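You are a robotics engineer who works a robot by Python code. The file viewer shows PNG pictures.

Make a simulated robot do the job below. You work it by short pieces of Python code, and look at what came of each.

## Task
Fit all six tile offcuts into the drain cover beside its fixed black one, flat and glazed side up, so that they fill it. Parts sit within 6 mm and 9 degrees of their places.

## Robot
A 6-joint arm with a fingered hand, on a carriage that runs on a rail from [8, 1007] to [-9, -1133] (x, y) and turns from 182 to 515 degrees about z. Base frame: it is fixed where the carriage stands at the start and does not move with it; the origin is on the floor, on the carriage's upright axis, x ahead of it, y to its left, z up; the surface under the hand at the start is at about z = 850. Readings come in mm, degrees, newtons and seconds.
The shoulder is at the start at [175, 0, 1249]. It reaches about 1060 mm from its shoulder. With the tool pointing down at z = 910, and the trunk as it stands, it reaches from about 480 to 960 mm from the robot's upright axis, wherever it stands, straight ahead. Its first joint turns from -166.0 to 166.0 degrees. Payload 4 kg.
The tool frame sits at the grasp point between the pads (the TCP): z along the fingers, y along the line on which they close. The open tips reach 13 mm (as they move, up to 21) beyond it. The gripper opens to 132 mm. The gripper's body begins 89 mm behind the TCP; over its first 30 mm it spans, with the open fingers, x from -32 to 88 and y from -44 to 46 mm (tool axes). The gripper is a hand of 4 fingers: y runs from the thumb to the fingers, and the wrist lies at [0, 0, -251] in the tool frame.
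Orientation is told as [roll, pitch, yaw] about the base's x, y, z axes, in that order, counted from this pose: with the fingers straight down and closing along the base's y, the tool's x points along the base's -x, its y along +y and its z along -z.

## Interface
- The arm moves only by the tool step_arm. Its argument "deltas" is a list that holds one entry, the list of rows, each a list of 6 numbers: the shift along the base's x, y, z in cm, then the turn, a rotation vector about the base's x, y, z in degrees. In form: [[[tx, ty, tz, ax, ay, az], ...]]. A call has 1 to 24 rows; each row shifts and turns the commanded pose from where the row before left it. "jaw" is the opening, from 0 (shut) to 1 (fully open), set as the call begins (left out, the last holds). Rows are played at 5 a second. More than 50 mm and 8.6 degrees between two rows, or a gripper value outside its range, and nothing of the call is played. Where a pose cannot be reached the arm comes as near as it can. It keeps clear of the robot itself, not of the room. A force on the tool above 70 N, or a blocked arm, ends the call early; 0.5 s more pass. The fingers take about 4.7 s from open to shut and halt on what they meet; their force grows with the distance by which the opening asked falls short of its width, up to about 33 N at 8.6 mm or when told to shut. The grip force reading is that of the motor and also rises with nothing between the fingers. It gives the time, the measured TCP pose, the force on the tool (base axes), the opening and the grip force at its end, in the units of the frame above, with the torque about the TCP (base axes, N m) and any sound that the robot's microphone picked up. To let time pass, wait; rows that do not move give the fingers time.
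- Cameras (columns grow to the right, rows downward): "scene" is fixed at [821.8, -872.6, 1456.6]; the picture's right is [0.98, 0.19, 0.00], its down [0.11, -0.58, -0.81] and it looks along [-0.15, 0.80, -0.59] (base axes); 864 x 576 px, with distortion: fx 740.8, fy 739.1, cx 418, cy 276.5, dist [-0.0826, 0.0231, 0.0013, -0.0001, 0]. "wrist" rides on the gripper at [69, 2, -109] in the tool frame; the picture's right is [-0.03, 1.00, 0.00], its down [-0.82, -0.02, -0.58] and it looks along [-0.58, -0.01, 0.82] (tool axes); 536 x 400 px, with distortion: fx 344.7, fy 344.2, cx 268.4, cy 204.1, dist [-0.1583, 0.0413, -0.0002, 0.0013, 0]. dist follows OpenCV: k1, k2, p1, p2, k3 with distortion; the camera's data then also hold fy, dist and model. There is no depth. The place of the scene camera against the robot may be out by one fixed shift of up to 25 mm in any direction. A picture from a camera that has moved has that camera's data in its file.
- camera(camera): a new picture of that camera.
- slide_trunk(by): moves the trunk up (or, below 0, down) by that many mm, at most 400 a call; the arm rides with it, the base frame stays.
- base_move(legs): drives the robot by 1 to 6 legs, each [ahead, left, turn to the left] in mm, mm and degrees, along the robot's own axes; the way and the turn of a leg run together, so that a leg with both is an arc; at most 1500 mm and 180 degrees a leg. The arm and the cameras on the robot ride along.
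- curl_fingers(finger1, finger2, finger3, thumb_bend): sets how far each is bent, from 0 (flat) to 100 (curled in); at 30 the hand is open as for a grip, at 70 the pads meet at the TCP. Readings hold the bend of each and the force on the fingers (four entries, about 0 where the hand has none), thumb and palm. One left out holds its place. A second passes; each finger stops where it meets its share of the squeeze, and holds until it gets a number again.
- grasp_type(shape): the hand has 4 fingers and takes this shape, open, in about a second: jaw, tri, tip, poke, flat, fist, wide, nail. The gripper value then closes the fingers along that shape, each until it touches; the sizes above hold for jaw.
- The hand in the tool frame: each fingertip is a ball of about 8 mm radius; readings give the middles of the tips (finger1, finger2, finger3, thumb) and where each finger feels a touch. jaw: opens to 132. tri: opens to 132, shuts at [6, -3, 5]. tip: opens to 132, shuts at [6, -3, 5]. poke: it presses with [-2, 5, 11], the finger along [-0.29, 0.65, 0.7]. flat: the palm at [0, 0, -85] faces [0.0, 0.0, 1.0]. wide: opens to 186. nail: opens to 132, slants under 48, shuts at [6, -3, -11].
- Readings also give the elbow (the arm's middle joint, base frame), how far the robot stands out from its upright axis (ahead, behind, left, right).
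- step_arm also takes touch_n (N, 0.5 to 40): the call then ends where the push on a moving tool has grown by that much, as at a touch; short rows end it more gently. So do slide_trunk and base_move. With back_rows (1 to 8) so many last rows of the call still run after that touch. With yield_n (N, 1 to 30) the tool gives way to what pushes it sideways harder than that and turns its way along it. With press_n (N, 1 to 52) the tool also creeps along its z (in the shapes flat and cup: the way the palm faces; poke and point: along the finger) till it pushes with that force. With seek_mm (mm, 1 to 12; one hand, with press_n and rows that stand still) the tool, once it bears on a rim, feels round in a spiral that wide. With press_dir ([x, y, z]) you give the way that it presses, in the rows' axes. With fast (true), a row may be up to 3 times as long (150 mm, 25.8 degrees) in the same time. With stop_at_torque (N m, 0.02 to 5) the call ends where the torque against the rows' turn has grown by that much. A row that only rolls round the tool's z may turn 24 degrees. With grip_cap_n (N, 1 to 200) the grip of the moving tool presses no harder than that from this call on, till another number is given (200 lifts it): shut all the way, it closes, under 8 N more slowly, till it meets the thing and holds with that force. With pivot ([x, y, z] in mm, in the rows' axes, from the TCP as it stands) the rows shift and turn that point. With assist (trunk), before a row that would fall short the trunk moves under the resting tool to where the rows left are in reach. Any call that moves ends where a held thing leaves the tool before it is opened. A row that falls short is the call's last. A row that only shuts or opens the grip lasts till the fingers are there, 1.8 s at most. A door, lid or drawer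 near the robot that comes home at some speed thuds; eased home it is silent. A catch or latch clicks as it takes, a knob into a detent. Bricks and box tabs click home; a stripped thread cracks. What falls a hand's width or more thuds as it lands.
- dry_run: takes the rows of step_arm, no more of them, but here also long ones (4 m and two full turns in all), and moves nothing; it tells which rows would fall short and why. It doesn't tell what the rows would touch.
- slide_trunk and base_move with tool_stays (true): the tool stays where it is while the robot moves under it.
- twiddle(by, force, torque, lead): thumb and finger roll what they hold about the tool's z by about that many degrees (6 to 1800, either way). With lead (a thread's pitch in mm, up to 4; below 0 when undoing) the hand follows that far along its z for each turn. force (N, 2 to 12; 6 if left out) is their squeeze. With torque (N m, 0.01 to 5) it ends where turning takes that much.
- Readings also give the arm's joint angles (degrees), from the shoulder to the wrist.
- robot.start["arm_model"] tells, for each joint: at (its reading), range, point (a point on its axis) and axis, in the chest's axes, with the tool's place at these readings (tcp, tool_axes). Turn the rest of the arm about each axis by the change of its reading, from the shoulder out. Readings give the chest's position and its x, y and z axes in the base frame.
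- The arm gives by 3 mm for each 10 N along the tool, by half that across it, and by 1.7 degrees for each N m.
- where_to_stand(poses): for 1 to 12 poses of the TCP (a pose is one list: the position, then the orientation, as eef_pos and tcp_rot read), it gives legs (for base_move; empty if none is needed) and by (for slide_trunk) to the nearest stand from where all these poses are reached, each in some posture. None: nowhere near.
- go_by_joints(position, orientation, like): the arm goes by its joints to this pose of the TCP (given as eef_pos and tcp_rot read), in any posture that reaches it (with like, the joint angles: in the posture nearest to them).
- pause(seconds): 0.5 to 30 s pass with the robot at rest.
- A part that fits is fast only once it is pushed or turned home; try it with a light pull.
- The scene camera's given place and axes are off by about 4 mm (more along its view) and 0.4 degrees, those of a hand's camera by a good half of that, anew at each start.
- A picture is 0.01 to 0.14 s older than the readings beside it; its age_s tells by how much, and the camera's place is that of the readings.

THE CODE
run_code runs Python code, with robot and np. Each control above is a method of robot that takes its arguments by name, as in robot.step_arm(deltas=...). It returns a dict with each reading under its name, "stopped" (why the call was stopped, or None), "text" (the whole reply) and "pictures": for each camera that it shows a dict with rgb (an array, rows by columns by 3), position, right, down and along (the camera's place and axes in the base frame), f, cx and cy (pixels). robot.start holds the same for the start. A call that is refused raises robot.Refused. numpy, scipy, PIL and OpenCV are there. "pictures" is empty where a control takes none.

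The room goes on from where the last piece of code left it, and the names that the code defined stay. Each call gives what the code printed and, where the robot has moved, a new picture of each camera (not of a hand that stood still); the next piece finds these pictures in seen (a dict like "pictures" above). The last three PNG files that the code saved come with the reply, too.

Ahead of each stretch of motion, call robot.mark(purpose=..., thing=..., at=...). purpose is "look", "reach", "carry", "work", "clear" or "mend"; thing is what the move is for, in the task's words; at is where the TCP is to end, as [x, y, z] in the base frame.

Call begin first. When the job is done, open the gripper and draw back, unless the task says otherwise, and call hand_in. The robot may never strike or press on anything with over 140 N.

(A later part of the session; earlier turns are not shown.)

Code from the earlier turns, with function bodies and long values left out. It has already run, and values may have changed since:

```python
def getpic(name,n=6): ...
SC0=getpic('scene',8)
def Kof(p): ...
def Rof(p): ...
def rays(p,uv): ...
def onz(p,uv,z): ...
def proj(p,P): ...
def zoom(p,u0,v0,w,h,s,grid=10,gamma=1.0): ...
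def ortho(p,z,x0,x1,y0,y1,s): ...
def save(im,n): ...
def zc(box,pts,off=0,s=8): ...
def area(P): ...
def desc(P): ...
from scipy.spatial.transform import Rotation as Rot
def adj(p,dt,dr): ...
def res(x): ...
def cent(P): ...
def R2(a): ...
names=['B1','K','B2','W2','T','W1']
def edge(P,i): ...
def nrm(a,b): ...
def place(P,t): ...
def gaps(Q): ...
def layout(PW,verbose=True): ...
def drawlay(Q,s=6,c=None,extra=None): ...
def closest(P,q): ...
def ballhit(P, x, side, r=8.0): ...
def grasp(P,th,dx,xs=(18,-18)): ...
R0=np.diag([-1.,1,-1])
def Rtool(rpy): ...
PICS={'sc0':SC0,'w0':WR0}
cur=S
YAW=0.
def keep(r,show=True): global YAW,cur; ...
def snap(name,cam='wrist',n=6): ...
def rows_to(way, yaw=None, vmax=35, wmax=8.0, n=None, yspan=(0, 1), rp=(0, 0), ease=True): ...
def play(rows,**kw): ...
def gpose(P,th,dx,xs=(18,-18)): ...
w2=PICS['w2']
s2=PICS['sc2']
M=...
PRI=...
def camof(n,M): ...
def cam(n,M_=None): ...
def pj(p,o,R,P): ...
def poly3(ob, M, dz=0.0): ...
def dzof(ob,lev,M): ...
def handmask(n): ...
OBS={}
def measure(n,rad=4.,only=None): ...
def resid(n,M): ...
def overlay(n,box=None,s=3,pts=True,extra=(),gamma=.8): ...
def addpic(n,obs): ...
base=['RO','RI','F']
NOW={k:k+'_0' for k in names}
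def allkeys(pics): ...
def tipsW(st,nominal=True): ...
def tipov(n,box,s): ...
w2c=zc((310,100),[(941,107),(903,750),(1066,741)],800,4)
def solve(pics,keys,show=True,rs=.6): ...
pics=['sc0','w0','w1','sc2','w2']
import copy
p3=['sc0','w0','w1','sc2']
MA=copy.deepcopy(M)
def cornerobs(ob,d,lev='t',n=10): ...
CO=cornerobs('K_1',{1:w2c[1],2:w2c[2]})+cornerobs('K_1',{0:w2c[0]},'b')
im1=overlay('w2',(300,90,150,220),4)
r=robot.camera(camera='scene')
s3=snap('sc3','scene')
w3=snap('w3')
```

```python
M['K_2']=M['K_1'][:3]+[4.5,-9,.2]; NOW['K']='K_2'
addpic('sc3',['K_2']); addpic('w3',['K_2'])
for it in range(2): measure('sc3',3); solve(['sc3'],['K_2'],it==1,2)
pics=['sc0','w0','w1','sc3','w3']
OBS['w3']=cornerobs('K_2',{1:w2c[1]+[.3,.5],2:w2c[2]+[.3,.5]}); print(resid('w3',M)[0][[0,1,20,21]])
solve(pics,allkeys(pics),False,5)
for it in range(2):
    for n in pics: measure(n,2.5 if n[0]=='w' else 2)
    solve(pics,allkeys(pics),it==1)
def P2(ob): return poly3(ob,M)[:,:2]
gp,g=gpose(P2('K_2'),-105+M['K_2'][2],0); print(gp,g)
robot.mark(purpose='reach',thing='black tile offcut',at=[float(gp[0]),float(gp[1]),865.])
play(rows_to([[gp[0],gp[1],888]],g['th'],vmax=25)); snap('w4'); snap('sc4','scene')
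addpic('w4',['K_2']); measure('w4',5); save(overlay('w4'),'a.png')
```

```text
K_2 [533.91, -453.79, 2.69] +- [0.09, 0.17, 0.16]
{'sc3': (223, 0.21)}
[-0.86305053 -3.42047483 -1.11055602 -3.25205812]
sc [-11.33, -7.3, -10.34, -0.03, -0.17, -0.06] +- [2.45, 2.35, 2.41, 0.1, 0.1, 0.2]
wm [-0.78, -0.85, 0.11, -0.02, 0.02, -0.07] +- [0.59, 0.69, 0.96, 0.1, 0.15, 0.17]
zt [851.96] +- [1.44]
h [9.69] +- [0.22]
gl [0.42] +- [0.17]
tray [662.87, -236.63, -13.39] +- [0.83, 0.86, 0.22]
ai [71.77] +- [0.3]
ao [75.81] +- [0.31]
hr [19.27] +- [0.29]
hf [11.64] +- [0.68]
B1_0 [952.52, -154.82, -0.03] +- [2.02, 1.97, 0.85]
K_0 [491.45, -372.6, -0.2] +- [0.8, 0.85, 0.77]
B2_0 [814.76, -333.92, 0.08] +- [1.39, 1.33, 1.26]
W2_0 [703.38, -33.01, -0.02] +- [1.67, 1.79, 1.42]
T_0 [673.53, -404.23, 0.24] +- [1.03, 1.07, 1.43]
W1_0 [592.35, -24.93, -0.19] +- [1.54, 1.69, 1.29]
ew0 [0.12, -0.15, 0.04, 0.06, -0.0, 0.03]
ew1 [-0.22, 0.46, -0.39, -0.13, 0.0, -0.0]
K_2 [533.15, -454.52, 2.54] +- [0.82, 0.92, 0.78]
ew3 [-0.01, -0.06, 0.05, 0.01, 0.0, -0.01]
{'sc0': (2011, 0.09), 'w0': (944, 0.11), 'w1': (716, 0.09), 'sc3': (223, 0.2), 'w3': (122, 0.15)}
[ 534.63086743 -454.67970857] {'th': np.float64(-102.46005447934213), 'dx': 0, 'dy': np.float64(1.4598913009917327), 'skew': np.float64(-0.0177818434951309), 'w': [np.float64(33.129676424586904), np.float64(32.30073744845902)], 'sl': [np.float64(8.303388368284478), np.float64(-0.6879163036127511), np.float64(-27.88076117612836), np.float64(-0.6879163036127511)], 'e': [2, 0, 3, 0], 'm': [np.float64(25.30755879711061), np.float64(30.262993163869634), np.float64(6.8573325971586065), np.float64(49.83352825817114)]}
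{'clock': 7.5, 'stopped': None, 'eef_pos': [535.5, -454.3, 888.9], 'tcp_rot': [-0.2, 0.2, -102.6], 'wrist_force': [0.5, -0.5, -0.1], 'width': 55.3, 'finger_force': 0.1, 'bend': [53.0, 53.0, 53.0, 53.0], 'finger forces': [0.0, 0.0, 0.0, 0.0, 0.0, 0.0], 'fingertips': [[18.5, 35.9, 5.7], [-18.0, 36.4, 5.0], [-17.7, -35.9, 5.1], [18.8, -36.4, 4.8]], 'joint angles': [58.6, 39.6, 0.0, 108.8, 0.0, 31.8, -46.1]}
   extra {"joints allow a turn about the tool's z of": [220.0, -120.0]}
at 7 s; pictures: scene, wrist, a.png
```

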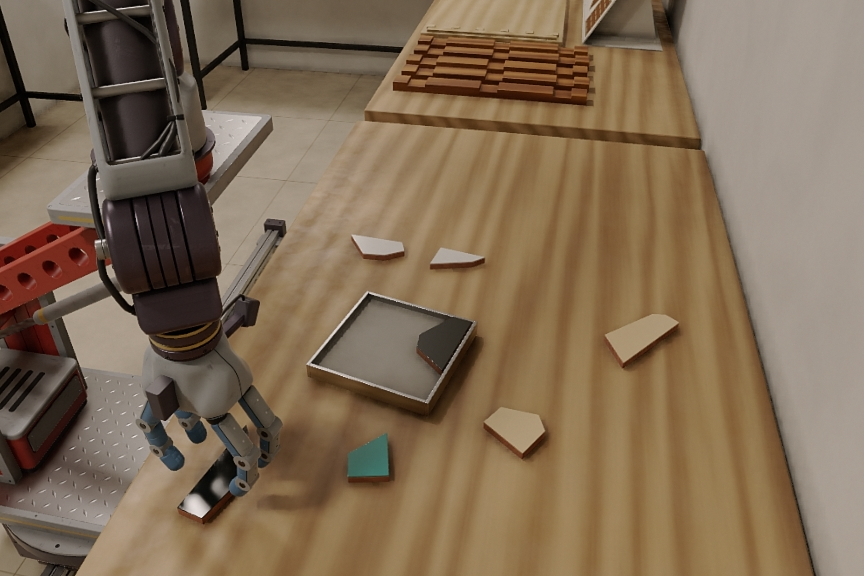

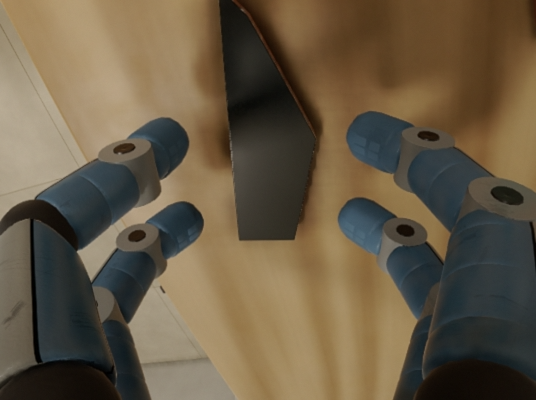

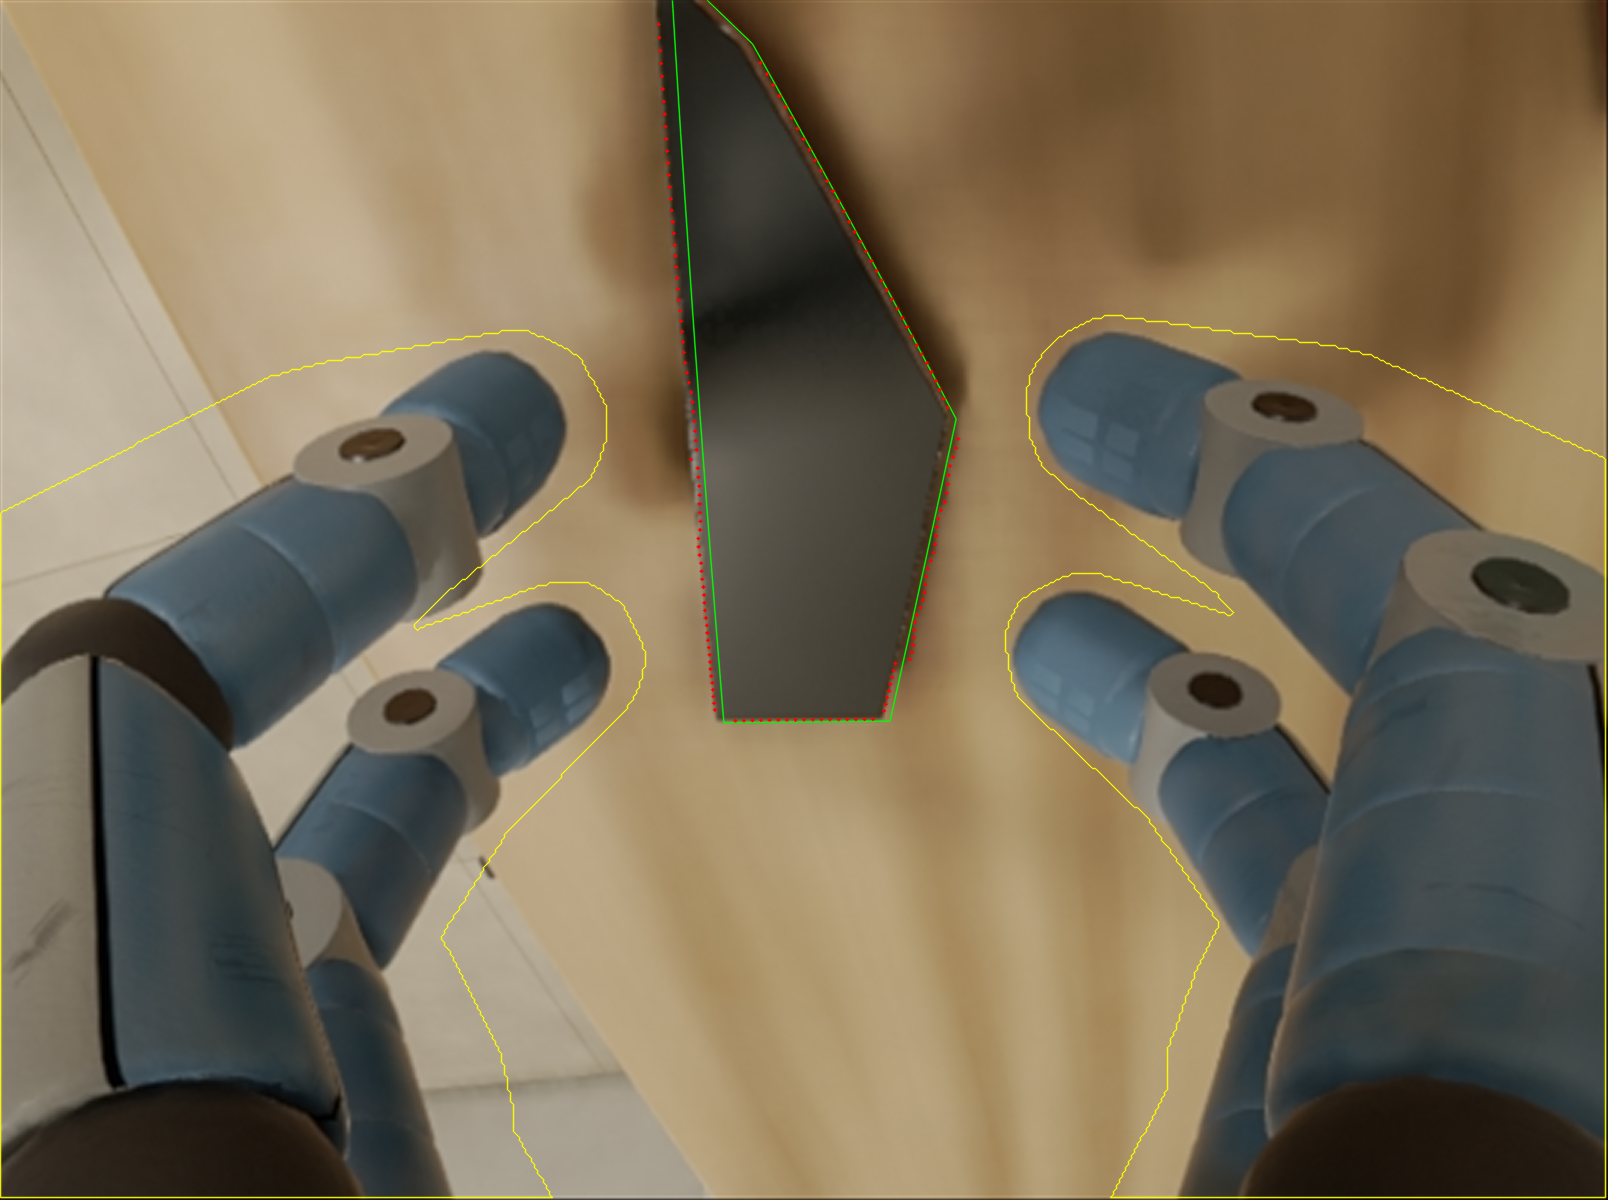

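```python
OBS['w4']=[e for e in OBS['w4'] if e[1] in(0,1)]
pics=['sc0','w0','w1','sc3','w3','w4']
solve(pics,allkeys(pics),False,5)
for it in range(2):
    for n in pics: measure(n,2.5 if n[0]=='w' else 2)
    solve(pics,allkeys(pics),it==1)
p=PICS['w4']; Rt=Rtool(p['st']['tcp_rot']); print(p['age_s'],(Rt.T@(p['position']-p['st']['eef_pos'])).round(2),(Rt.T@Rof(p)).T.round(4).tolist())
gp,g=gpose(P2('K_2'),-105+M['K_2'][2],0); print(gp,g)
play(rows_to([[gp[0],gp[1],871]],g['th'],vmax=10))
play([[0,0,-.1,0,0,0]]*10,touch_n=1.5)
print(cur['text']); snap('w5'); snap('sc5','scene')
addpic('w5',['K_2']); measure('w5',4); save(overlay('w5'),'a.png')
```

```text
sc [-14.6, -4.86, -12.73, -0.01, -0.15, -0.24] +- [2.0, 1.7, 2.28, 0.1, 0.09, 0.17]
wm [0.16, -0.67, 0.42, -0.04, -0.11, 0.11] +- [0.52, 0.66, 0.91, 0.09, 0.12, 0.15]
zt [853.39] +- [1.19]
h [9.61] +- [0.21]
gl [0.38] +- [0.17]
tray [662.38, -237.39, -13.59] +- [0.77, 0.77, 0.19]
ai [71.36] +- [0.23]
ao [75.37] +- [0.23]
hr [19.18] +- [0.29]
hf [11.48] +- [0.68]
B1_0 [950.55, -157.05, -0.23] +- [1.74, 1.72, 0.85]
K_0 [491.52, -371.97, -0.38] +- [0.77, 0.81, 0.77]
B2_0 [813.04, -334.64, -0.12] +- [1.2, 1.18, 1.27]
W2_0 [703.3, -34.98, -0.18] +- [1.56, 1.61, 1.42]
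T_0 [672.45, -404.04, 0.09] +- [0.95, 0.96, 1.44]
W1_0 [592.9, -26.53, -0.44] +- [1.45, 1.54, 1.29]
ew0 [0.2, -0.31, 0.27, 0.1, 0.02, 0.01]
ew1 [-0.12, 0.41, -0.56, -0.13, 0.03, -0.02]
K_2 [532.78, -453.49, 2.54] +- [0.78, 0.79, 0.77]
ew3 [-0.26, -0.08, 0.1, 0.01, -0.03, -0.01]
ew4 [0.28, 0.06, -0.05, -0.01, 0.02, 0.01]
{'sc0': (1996, 0.09), 'w0': (931, 0.11), 'w1': (696, 0.09), 'sc3': (220, 0.19), 'w3': (123, 0.17), 'w4': (153, 0.15)}
0.037 [  69.68    0.22 -108.86] [[-0.0247, 0.9997, -0.0014], [-0.8151, -0.021, -0.5789], [-0.5788, -0.0131, 0.8154]]
[ 534.24835656 -453.65628551] {'th': np.float64(-102.46338895567385), 'dx': 0, 'dy': np.float64(1.4342918733874948), 'skew': np.float64(-0.01278533861522213), 'w': [np.float64(32.89816778078543), np.float64(32.035336232963786)], 'sl': [np.float64(8.291367664162395), np.float64(-0.706932152753492), np.float64(-27.880384835341626), np.float64(-0.706932152753492)], 'e': [2, 0, 3, 0], 'm': [np.float64(25.283559996682143), np.float64(29.945474463665526), np.float64(6.8852398621009545), np.float64(49.48507051606872)]}
{'clock': 8.3, 'stopped': None, 'eef_pos': [532.3, -452.9, 871.7], 'tcp_rot': [0.6, -0.2, -102.6], 'wrist_force': [0.1, 0.6, -0.4], 'width': 55.3, 'finger_force': 0.0, 'bend': [53.0, 53.0, 53.0, 53.0], 'finger forces': [0.1, 0.0, 0.0, 0.0, 0.0, 0.0], 'fingertips': [[18.5, 35.9, 5.7], [-18.0, 36.4, 5.0], [-17.7, -35.9, 5.1], [18.8, -36.4, 4.8]], 'joint angles': [58.9, 41.1, 0.0, 109.8, 0.7, 28.6, -46.9]}
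   extra {"joints allow a turn about the tool's z of": [220.0, -120.0]}
{'clock': 10.5, 'stopped': "stopped in row 8: the force on the tool changed by as much as was asked; the commanded pose now lies on the row's line, as far along as the tool got", 'eef_pos': [533.6, -451.5, 865.3], 'tcp_rot': [0.6, -0.2, -102.6], 'wrist_force': [-0.3, 0.9, 0.5], 'width': 55.4, 'finger_force': 0.0, 'bend': [53.0, 53.0, 53.0, 53.0], 'finger forces': [0.1, 0.1, 0.3, 0.0, 0.1, 0.0], 'fingertips': [[18.5, 35.9, 5.7], [-18.0, 36.4, 5.0], [-17.7, -35.9, 5.1], [18.8, -36.4, 4.8]], 'joint angles': [58.9, 41.8, 0.0, 109.7, 0.6, 27.9, -46.9]}
   extra {"joints allow a turn about the tool's z of": [220.0, -120.0], 'stopped in row 8': "the force on the tool changed by as much as was asked; the commanded pose now lies on the row's line, as far along as the tool got"}
clock: 10.5
eef_pos: [533.6, -451.5, 865.3]
tcp_rot: [0.6, -0.2, -102.6]
wrist_force: [-0.3, 0.9, 0.5]
moment: [0.01, 0.04, 0.0]
width: 55.4
finger_force: 0.0
shape: jaw
bend: [53.0, 53.0, 53.0, 53.0]
finger forces: [0.1, 0.1, 0.3, 0.0, 0.1, 0.0]
fingertips: [[18.5, 35.9, 5.7], [-18.0, 36.4, 5.0], [-17.7, -35.9, 5.1], [18.8, -36.4, 4.8]]
joint angles: [58.9, 41.8, 0.0, 109.7, 0.6, 27.9, -46.9]
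elbow: [418.7, -266.0, 1427.3]
joints allow a turn about the tool's z of: [220.0, -120.0]
trunk travel left (down, up): [-454.0, 174.0]
robot x, y, heading: [1.6, 0.4, -0.2]
stands out: [605.0, 300.0, 1238.0, 1364.0]
chest position: [258.6, -1.1, 1138.5]
chest axes: [[1.0, 0.0, 0.0], [0.0, 1.0, 0.0], [0.0, 0.0, 1.0]]
stopped in row 8: the force on the tool changed by as much as was asked; the commanded pose now lies on the row's line, as far along as the tool got
at 10 s; pictures: scene, wrist, a.png
```

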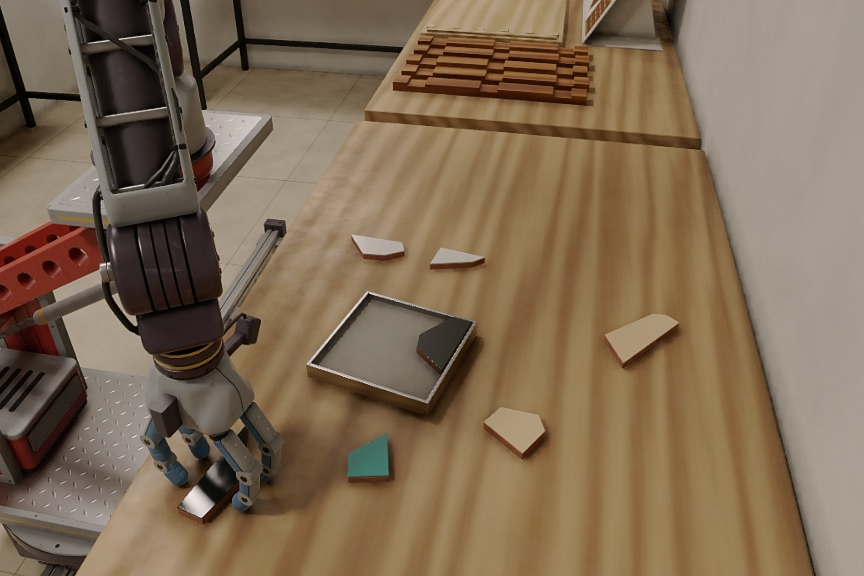

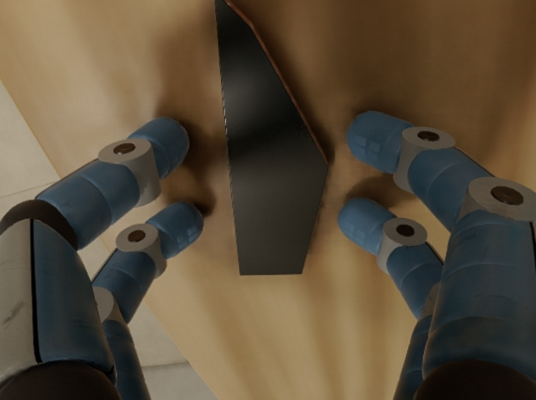

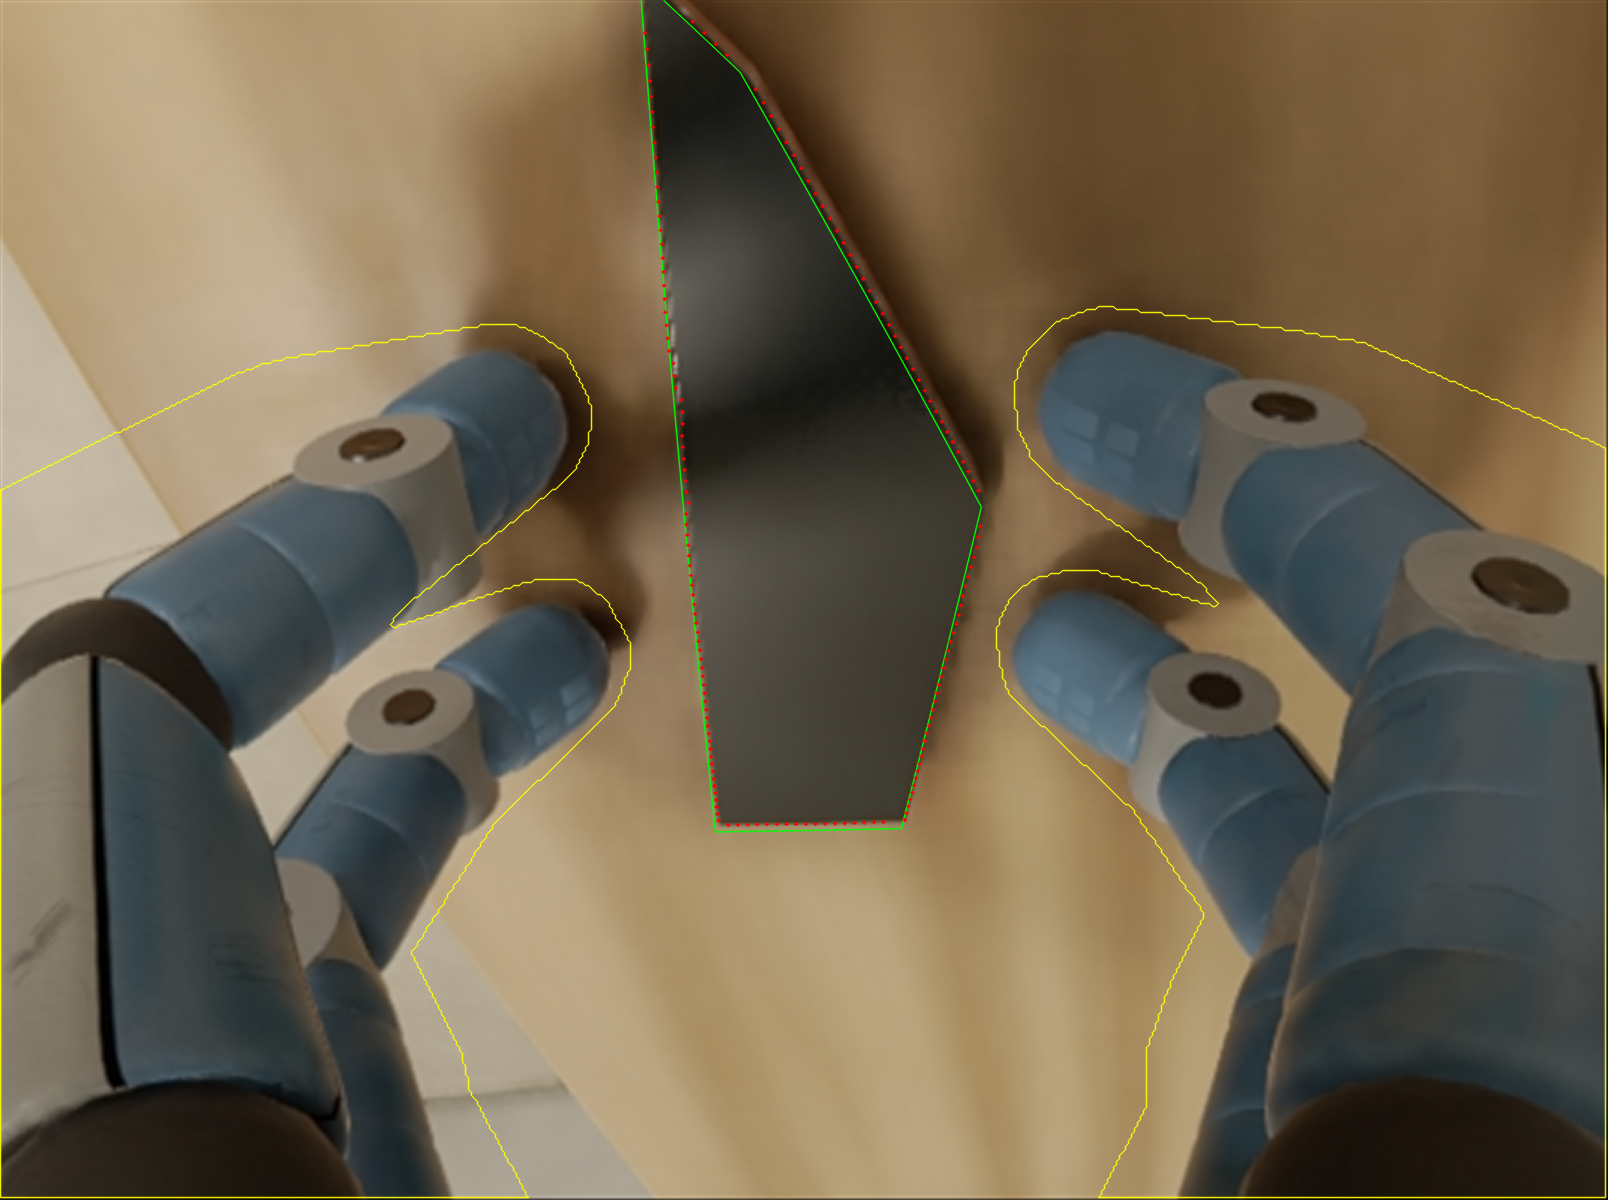

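```python
def camtcp(p):
    # TCP pose as implied by the wrist camera's given pose
    Rc=np.array([[-0.0251,0.9997,-0.0002],[-0.8151,-0.0206,-0.5789],[-0.5787,-0.0143,0.8154]]).T
    u,_,vt=np.linalg.svd(Rc); Rt=Rof(p)@(u@vt).T
    return np.asarray(p['position'])-Rt@np.array([68.8,1.7,-109.1]),Rot.from_matrix(Rt@R0).as_euler('xyz',degrees=True)
for n in('w0','w1','w2','w3','w4','w5'): print(n,*[a.round(2) for a in camtcp(PICS[n])],PICS[n]['st']['eef_pos'],PICS[n]['st']['tcp_rot'])
Z=[0,0,0,0,0,0]
play([[0,0,.13,-.4,.2,0],Z,Z,Z,Z,Z,Z],jaw=0,grip_cap_n=10)
print(cur['text']); snap('w6')
print(camtcp(PICS['w6']))
```

```text
w0 [ 508.15 -413.81 1083.87] [-0.    0.03 -0.01] [507.1, -414.1, 1084.2] [0.0, 0.1, 0.0]
w1 [ 507.2  -413.1   973.48] [-0.05  0.11 -0.08] [507.3, -413.4, 973.7] [0.0, 0.1, 0.0]
w2 [ 495.64 -372.63  914.35] [-2.1000e-01 -3.0000e-02 -1.0482e+02] [495.6, -372.6, 913.5] [-0.2, -0.1, -104.9]
w3 [ 495.69 -372.76  914.44] [-2.0000e-01 -3.0000e-02 -1.0473e+02] [495.6, -372.6, 913.6] [-0.2, -0.1, -104.8]
w4 [ 534.39 -453.16  888.67] [  -0.13    0.2  -102.58] [535.5, -454.3, 888.9] [-0.2, 0.2, -102.6]
w5 [ 533.3  -451.53  864.24] [ 6.1000e-01 -4.0000e-02 -1.0248e+02] [533.6, -451.5, 865.3] [0.6, -0.2, -102.6]
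{'clock': 12.4, 'stopped': None, 'eef_pos': [532.4, -451.9, 865.9], 'tcp_rot': [0.3, -0.8, -102.6], 'wrist_force': [-0.1, 0.8, 0.0], 'width': 26.7, 'finger_force': 9.6, 'bend': [62.0, 61.0, 62.0, 62.0], 'finger forces': [7.8, 8.6, 8.0, 0.0, 8.5, 0.0], 'fingertips': [[17.6, 20.9, 5.3], [-17.9, 23.4, 4.7], [-17.9, -22.2, 5.9], [17.9, -21.1, 5.4]], 'joint angles': [58.5, 41.6, 0.0, 109.9, -0.7, 27.7, -45.4]}
   extra {'mean force': [-0.17, 0.05, 0.13], 'touch': [[15.7, 16.5, 6.1], [-17.7, 17.2, 6.9], [-18.7, -16.0, 7.0], [18.5, -14.8, 6.3]], "joints allow a turn about the tool's z of": [210.0, -120.0]}
clock: 12.4
eef_pos: [532.4, -451.9, 865.9]
tcp_rot: [0.3, -0.8, -102.6]
wrist_force: [-0.1, 0.8, 0.0]
mean force: [-0.17, 0.05, 0.13]
moment: [0.0, -0.02, 0.0]
width: 26.7
finger_force: 9.6
shape: jaw
bend: [62.0, 61.0, 62.0, 62.0]
finger forces: [7.8, 8.6, 8.0, 0.0, 8.5, 0.0]
fingertips: [[17.6, 20.9, 5.3], [-17.9, 23.4, 4.7], [-17.9, -22.2, 5.9], [17.9, -21.1, 5.4]]
touch: [[15.7, 16.5, 6.1], [-17.7, 17.2, 6.9], [-18.7, -16.0, 7.0], [18.5, -14.8, 6.3]]
joint angles: [58.5, 41.6, 0.0, 109.9, -0.7, 27.7, -45.4]
elbow: [420.8, -263.5, 1428.4]
joints allow a turn about the tool's z of: [210.0, -120.0]
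trunk travel left (down, up): [-454.0, 174.0]
robot x, y, heading: [1.6, 0.4, -0.2]
stands out: [598.0, 300.0, 1238.0, 1364.0]
chest position: [258.6, -1.0, 1138.5]
chest axes: [[1.0, 0.0, 0.0], [0.0, 1.0, -0.0001], [0.0, 0.0001, 1.0]]
(array([ 533.0057735 , -451.83668715,  864.69867758]), array([   0.266343  ,   -0.74631979, -102.69497278]))
at 12 s; pictures: scene, wrist
```

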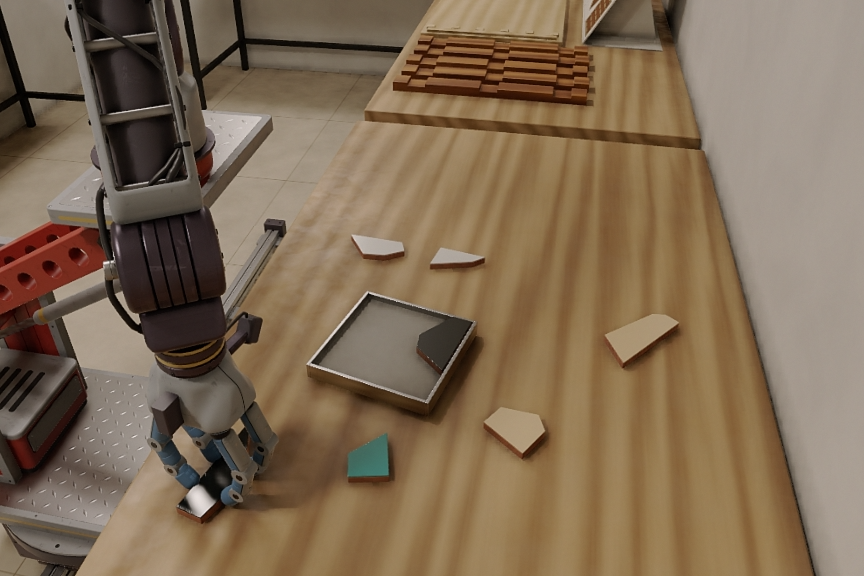

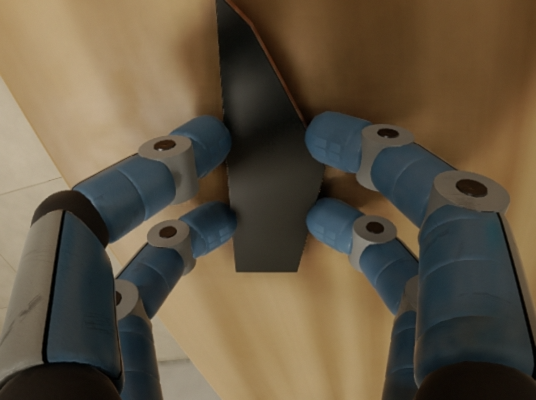

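```python
pics=['sc0','w0','w1','sc3','w3','w4','w5']
for it in range(2):
    for n in pics: measure(n,2.5 if n[0]=='w' else 2)
    solve(pics,allkeys(pics),it==1,[2,.6][it])
M['K_h6']=np.r_[M['K_2'],M['zt'][0]+M['h'][0],0,0]; addpic('w6',['K_h6'])
PRI['K_h6']=(M['K_h6'].copy(),np.r_[5,5,5,1,1,1])
for rad in(8,4,2.5): measure('w6',rad); solve(['w6'],['K_h6'],rad<3,rad/4)
save(overlay('w6',(130,0,280,300),4),'a.png')
PW={k:P2(NOW[k]) for k in names}; PW.update({k:P2(k) for k in base})
TT,Q=layout(PW); print(gaps(Q).round(1).tolist()); print(M['vF'].reshape(-1,2).round(1))
```

```text
sc [-12.79, -4.89, -13.01, 0.01, -0.11, -0.12] +- [1.94, 1.64, 2.26, 0.1, 0.09, 0.17]
wm [0.23, -0.58, 0.44, -0.01, -0.1, 0.02] +- [0.5, 0.65, 0.9, 0.09, 0.12, 0.15]
zt [852.94] +- [1.15]
h [9.57] +- [0.21]
gl [0.32] +- [0.17]
tray [662.32, -236.94, -13.49] +- [0.76, 0.75, 0.19]
ai [71.46] +- [0.22]
ao [75.46] +- [0.22]
hr [19.18] +- [0.29]
hf [11.51] +- [0.67]
B1_0 [950.53, -156.18, -0.13] +- [1.7, 1.68, 0.85]
K_0 [491.54, -372.13, -0.42] +- [0.77, 0.8, 0.77]
B2_0 [813.3, -334.11, -0.02] +- [1.17, 1.16, 1.26]
W2_0 [702.86, -34.22, -0.13] +- [1.55, 1.57, 1.41]
T_0 [672.75, -403.77, 0.18] +- [0.94, 0.95, 1.43]
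W1_0 [592.29, -25.86, -0.36] +- [1.44, 1.5, 1.28]
ew0 [0.24, -0.25, 0.23, 0.1, 0.03, 0.01]
ew1 [-0.12, 0.37, -0.55, -0.13, 0.03, -0.03]
K_2 [533.08, -453.65, 2.6] +- [0.77, 0.76, 0.76]
ew3 [-0.23, -0.18, 0.12, 0.03, -0.03, -0.01]
ew4 [0.38, -0.13, -0.05, 0.02, 0.04, 0.0]
ew5 [-0.12, 0.3, -0.02, -0.04, -0.03, 0.02]
{'sc0': (1996, 0.09), 'w0': (929, 0.11), 'w1': (696, 0.09), 'sc3': (221, 0.17), 'w3': (120, 0.23), 'w4': (152, 0.12), 'w5': (165, 0.17)}
K_h6 [531.97, -453.73, 1.25, 861.65, 0.56, -0.16] +- [0.06, 0.15, 0.1, 0.36, 0.5, 0.65]
{'w6': (106, 0.09)}
gap [2.72 0.6 ] rms 0.29
{'B1': array([ 659.9, -182.7,  116.1]), 'K': array([ 602.9, -245.6,   -0.8]), 'B2': array([ 638.4, -277.2,  -72.2]), 'W2': array([ 694.1, -301.5,  177.6]), 'T': array([ 685.7, -267.7,  -91.1]), 'W1': array([ 650.6, -223.4,  -17.8])}
[[0.2, 1.0], [0.4, 0.2], [3.0, 2.2], [3.3, 2.8], [2.5, 2.5], [1.2, 0.7], [1.0, 0.8], [2.7, 2.6], [3.0, 2.7], [0.5, 0.7], [2.7, 2.5], [2.7, 2.7], [2.8, 2.4], [0.5, 0.4], [0.5, 0.5], [2.5, 2.7], [2.3, 3.2], [3.0, 2.2], [3.4, 2.6]]
[[ 45.   70.1]
 [ 21.9  22.5]
 [ 28.6   1.3]
 [ 69.6 -23.4]
 [ 70.3  71. ]]
at 12 s; pictures: a.png
```

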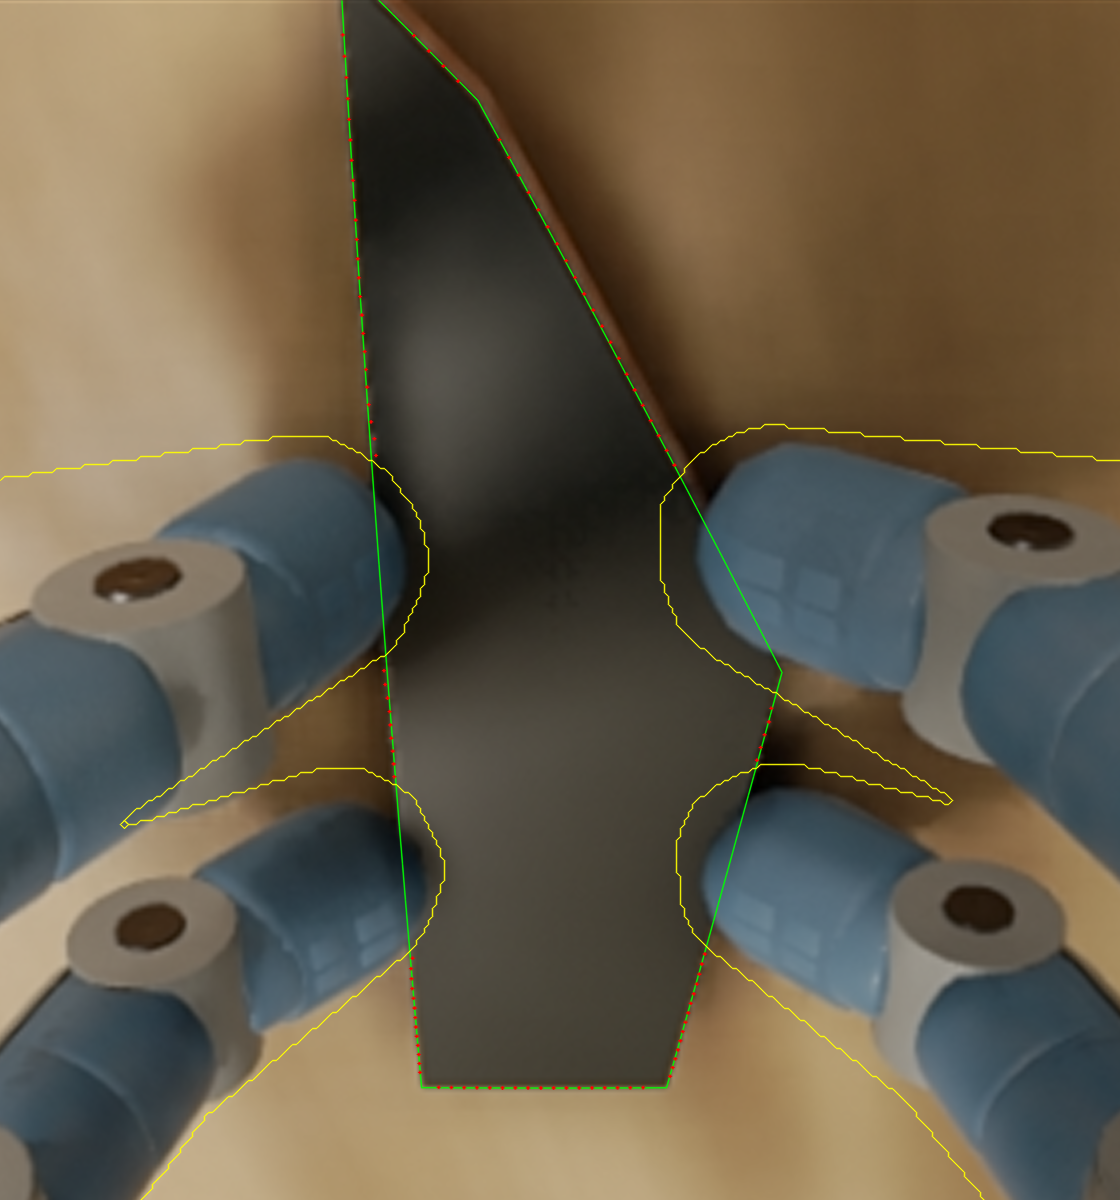

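```python
def truetcp(n):
    p=dict(PICS[n]); e=M['e'+n]; R=Rof(p); p['position']=np.asarray(p['position'])+R@e[:3]
    p['right'],p['down'],p['along']=(R@Rot.from_rotvec(np.radians(e[3:])).as_matrix()).T
    t,a=camtcp(p); a[2]=CMD[5]+((a[2]-CMD[5]+180)%360-180); return np.r_[t,a]
CMD=np.array([532.9,-452.9,865.4,0,0,-102.5])
def rows_cmd(way,yaw=None,rp=(0,0),**kw):
    global cur,YAW
    c,y=cur,YAW; cur={'eef_pos':CMD[:3],'tcp_rot':CMD[3:]}; YAW=CMD[5]
    try: return rows_to(way,yaw,rp=rp,**kw)
    finally: cur,YAW=c,y
def go(way,yaw=None,rp=(0,0),tail=0,head=0,call={},**kw):
    global CMD
    rows=[Z]*head+rows_cmd(way,yaw,rp,**kw)+[Z]*tail; r=play(rows,**call)
    new=np.r_[way[-1],rp,CMD[5] if yaw is None else yaw]
    if r['stopped']:
        d=new[:3]-CMD[:3]; f=np.clip((np.array(r['eef_pos'])-CMD[:3])@d/(d@d+1e-9),0,1); new=CMD+f*(new-CMD); print('STOPPED at',f)
    CMD=new; print('CMD',CMD.round(2)); return r
def look(n,obs,cam_='wrist'):
    p=snap(n,cam_); p['cmd']=CMD.copy(); addpic(n,obs); return p
def target(k,off=(0,0)):
    # layout pose of tile k's model frame; off in the cover's axes
    V=M['v'+k].reshape(-1,2); A=Q[k]; a=V-V.mean(0); b=A-A.mean(0)
    ang=np.degrees(np.arctan2((a[:,0]*b[:,1]-a[:,1]*b[:,0]).sum(),(a*b).sum()))
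    return np.r_[A.mean(0)-R2(ang)@V.mean(0)+R2(M['tray'][2])@np.array(off,float),ang]
def tcp_for(tcp,held,tgt,near=0):
    d=near+((tgt[2]-held[2]-near+180)%360-180)
    return tgt[:2]+R2(d)@(tcp[:2]-held[:2]),tcp[5]+d
xy,yw=tcp_for(truetcp('w6'),M['K_h6'],target('K',(.3,.3))); print(xy,yw)
robot.mark(purpose='carry',thing='black tile offcut',at=[float(xy[0]),float(xy[1]),885.])
p0=CMD[:3].copy()
go([p0+[0,0,30],[*(p0[:2]*.6+xy*.4),908],[*(p0[:2]*.1+xy*.9),905],[*xy,891]],yw,vmax=24,tail=1,yspan=(.1,.9))
look('w7',base+['K_h7']); look('sc7',base+['K_h7'],'scene')
def carry_pose(h,t0,t1):
    d=t1[5]-t0[5]; return np.r_[t1[:2]+R2(d)@(h[:2]-t0[:2]),h[2]+d,h[3]+t1[2]-t0[2],R2(d)@(h[4:6]-t0[3:5])+t1[3:5]]
M['K_h7']=carry_pose(M['K_h6'],truetcp('w6'),truetcp('w7')); print(M['K_h7'].round(2),truetcp('w7').round(2))
measure('w7',4); measure('sc7',2); save(overlay('w7'),'a.png'); save(overlay('sc7',(280,260,220,170),6),'b.png')
```

```text
[ 604.27165943 -243.79191897] -102.0995943968471
{'clock': 15.2, 'stopped': None, 'eef_pos': [604.9, -242.8, 891.8], 'tcp_rot': [0.1, -0.6, -102.1], 'wrist_force': [-0.4, 0.7, 0.2], 'width': 26.5, 'finger_force': 10.1, 'bend': [62.0, 61.0, 62.0, 62.0], 'finger forces': [7.7, 8.6, 8.0, 0.1, 8.3, 0.0], 'fingertips': [[17.6, 20.9, 5.3], [-17.9, 23.4, 4.7], [-17.9, -22.2, 5.9], [17.9, -21.1, 5.4]], 'joint angles': [34.7, 31.0, 0.0, 128.4, -1.5, 20.3, -21.3]}
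   extra {'touch': [[15.9, 16.7, 6.1], [-18.3, 17.6, 6.5], [-19.0, -16.1, 7.1], [18.4, -15.7, 6.2]], "joints allow a turn about the tool's z of": [190.0, -150.0]}
CMD [ 604.27 -243.79  891.      0.      0.   -102.1 ]
[ 6.0467e+02 -2.4509e+02  1.8100e+00  8.8755e+02  4.0000e-01  9.0000e-02] [ 6.0569e+02 -2.4318e+02  8.9060e+02  1.1000e-01 -5.0000e-01 -1.0213e+02]
at 15 s; pictures: scene, wrist, a.png, b.png
```

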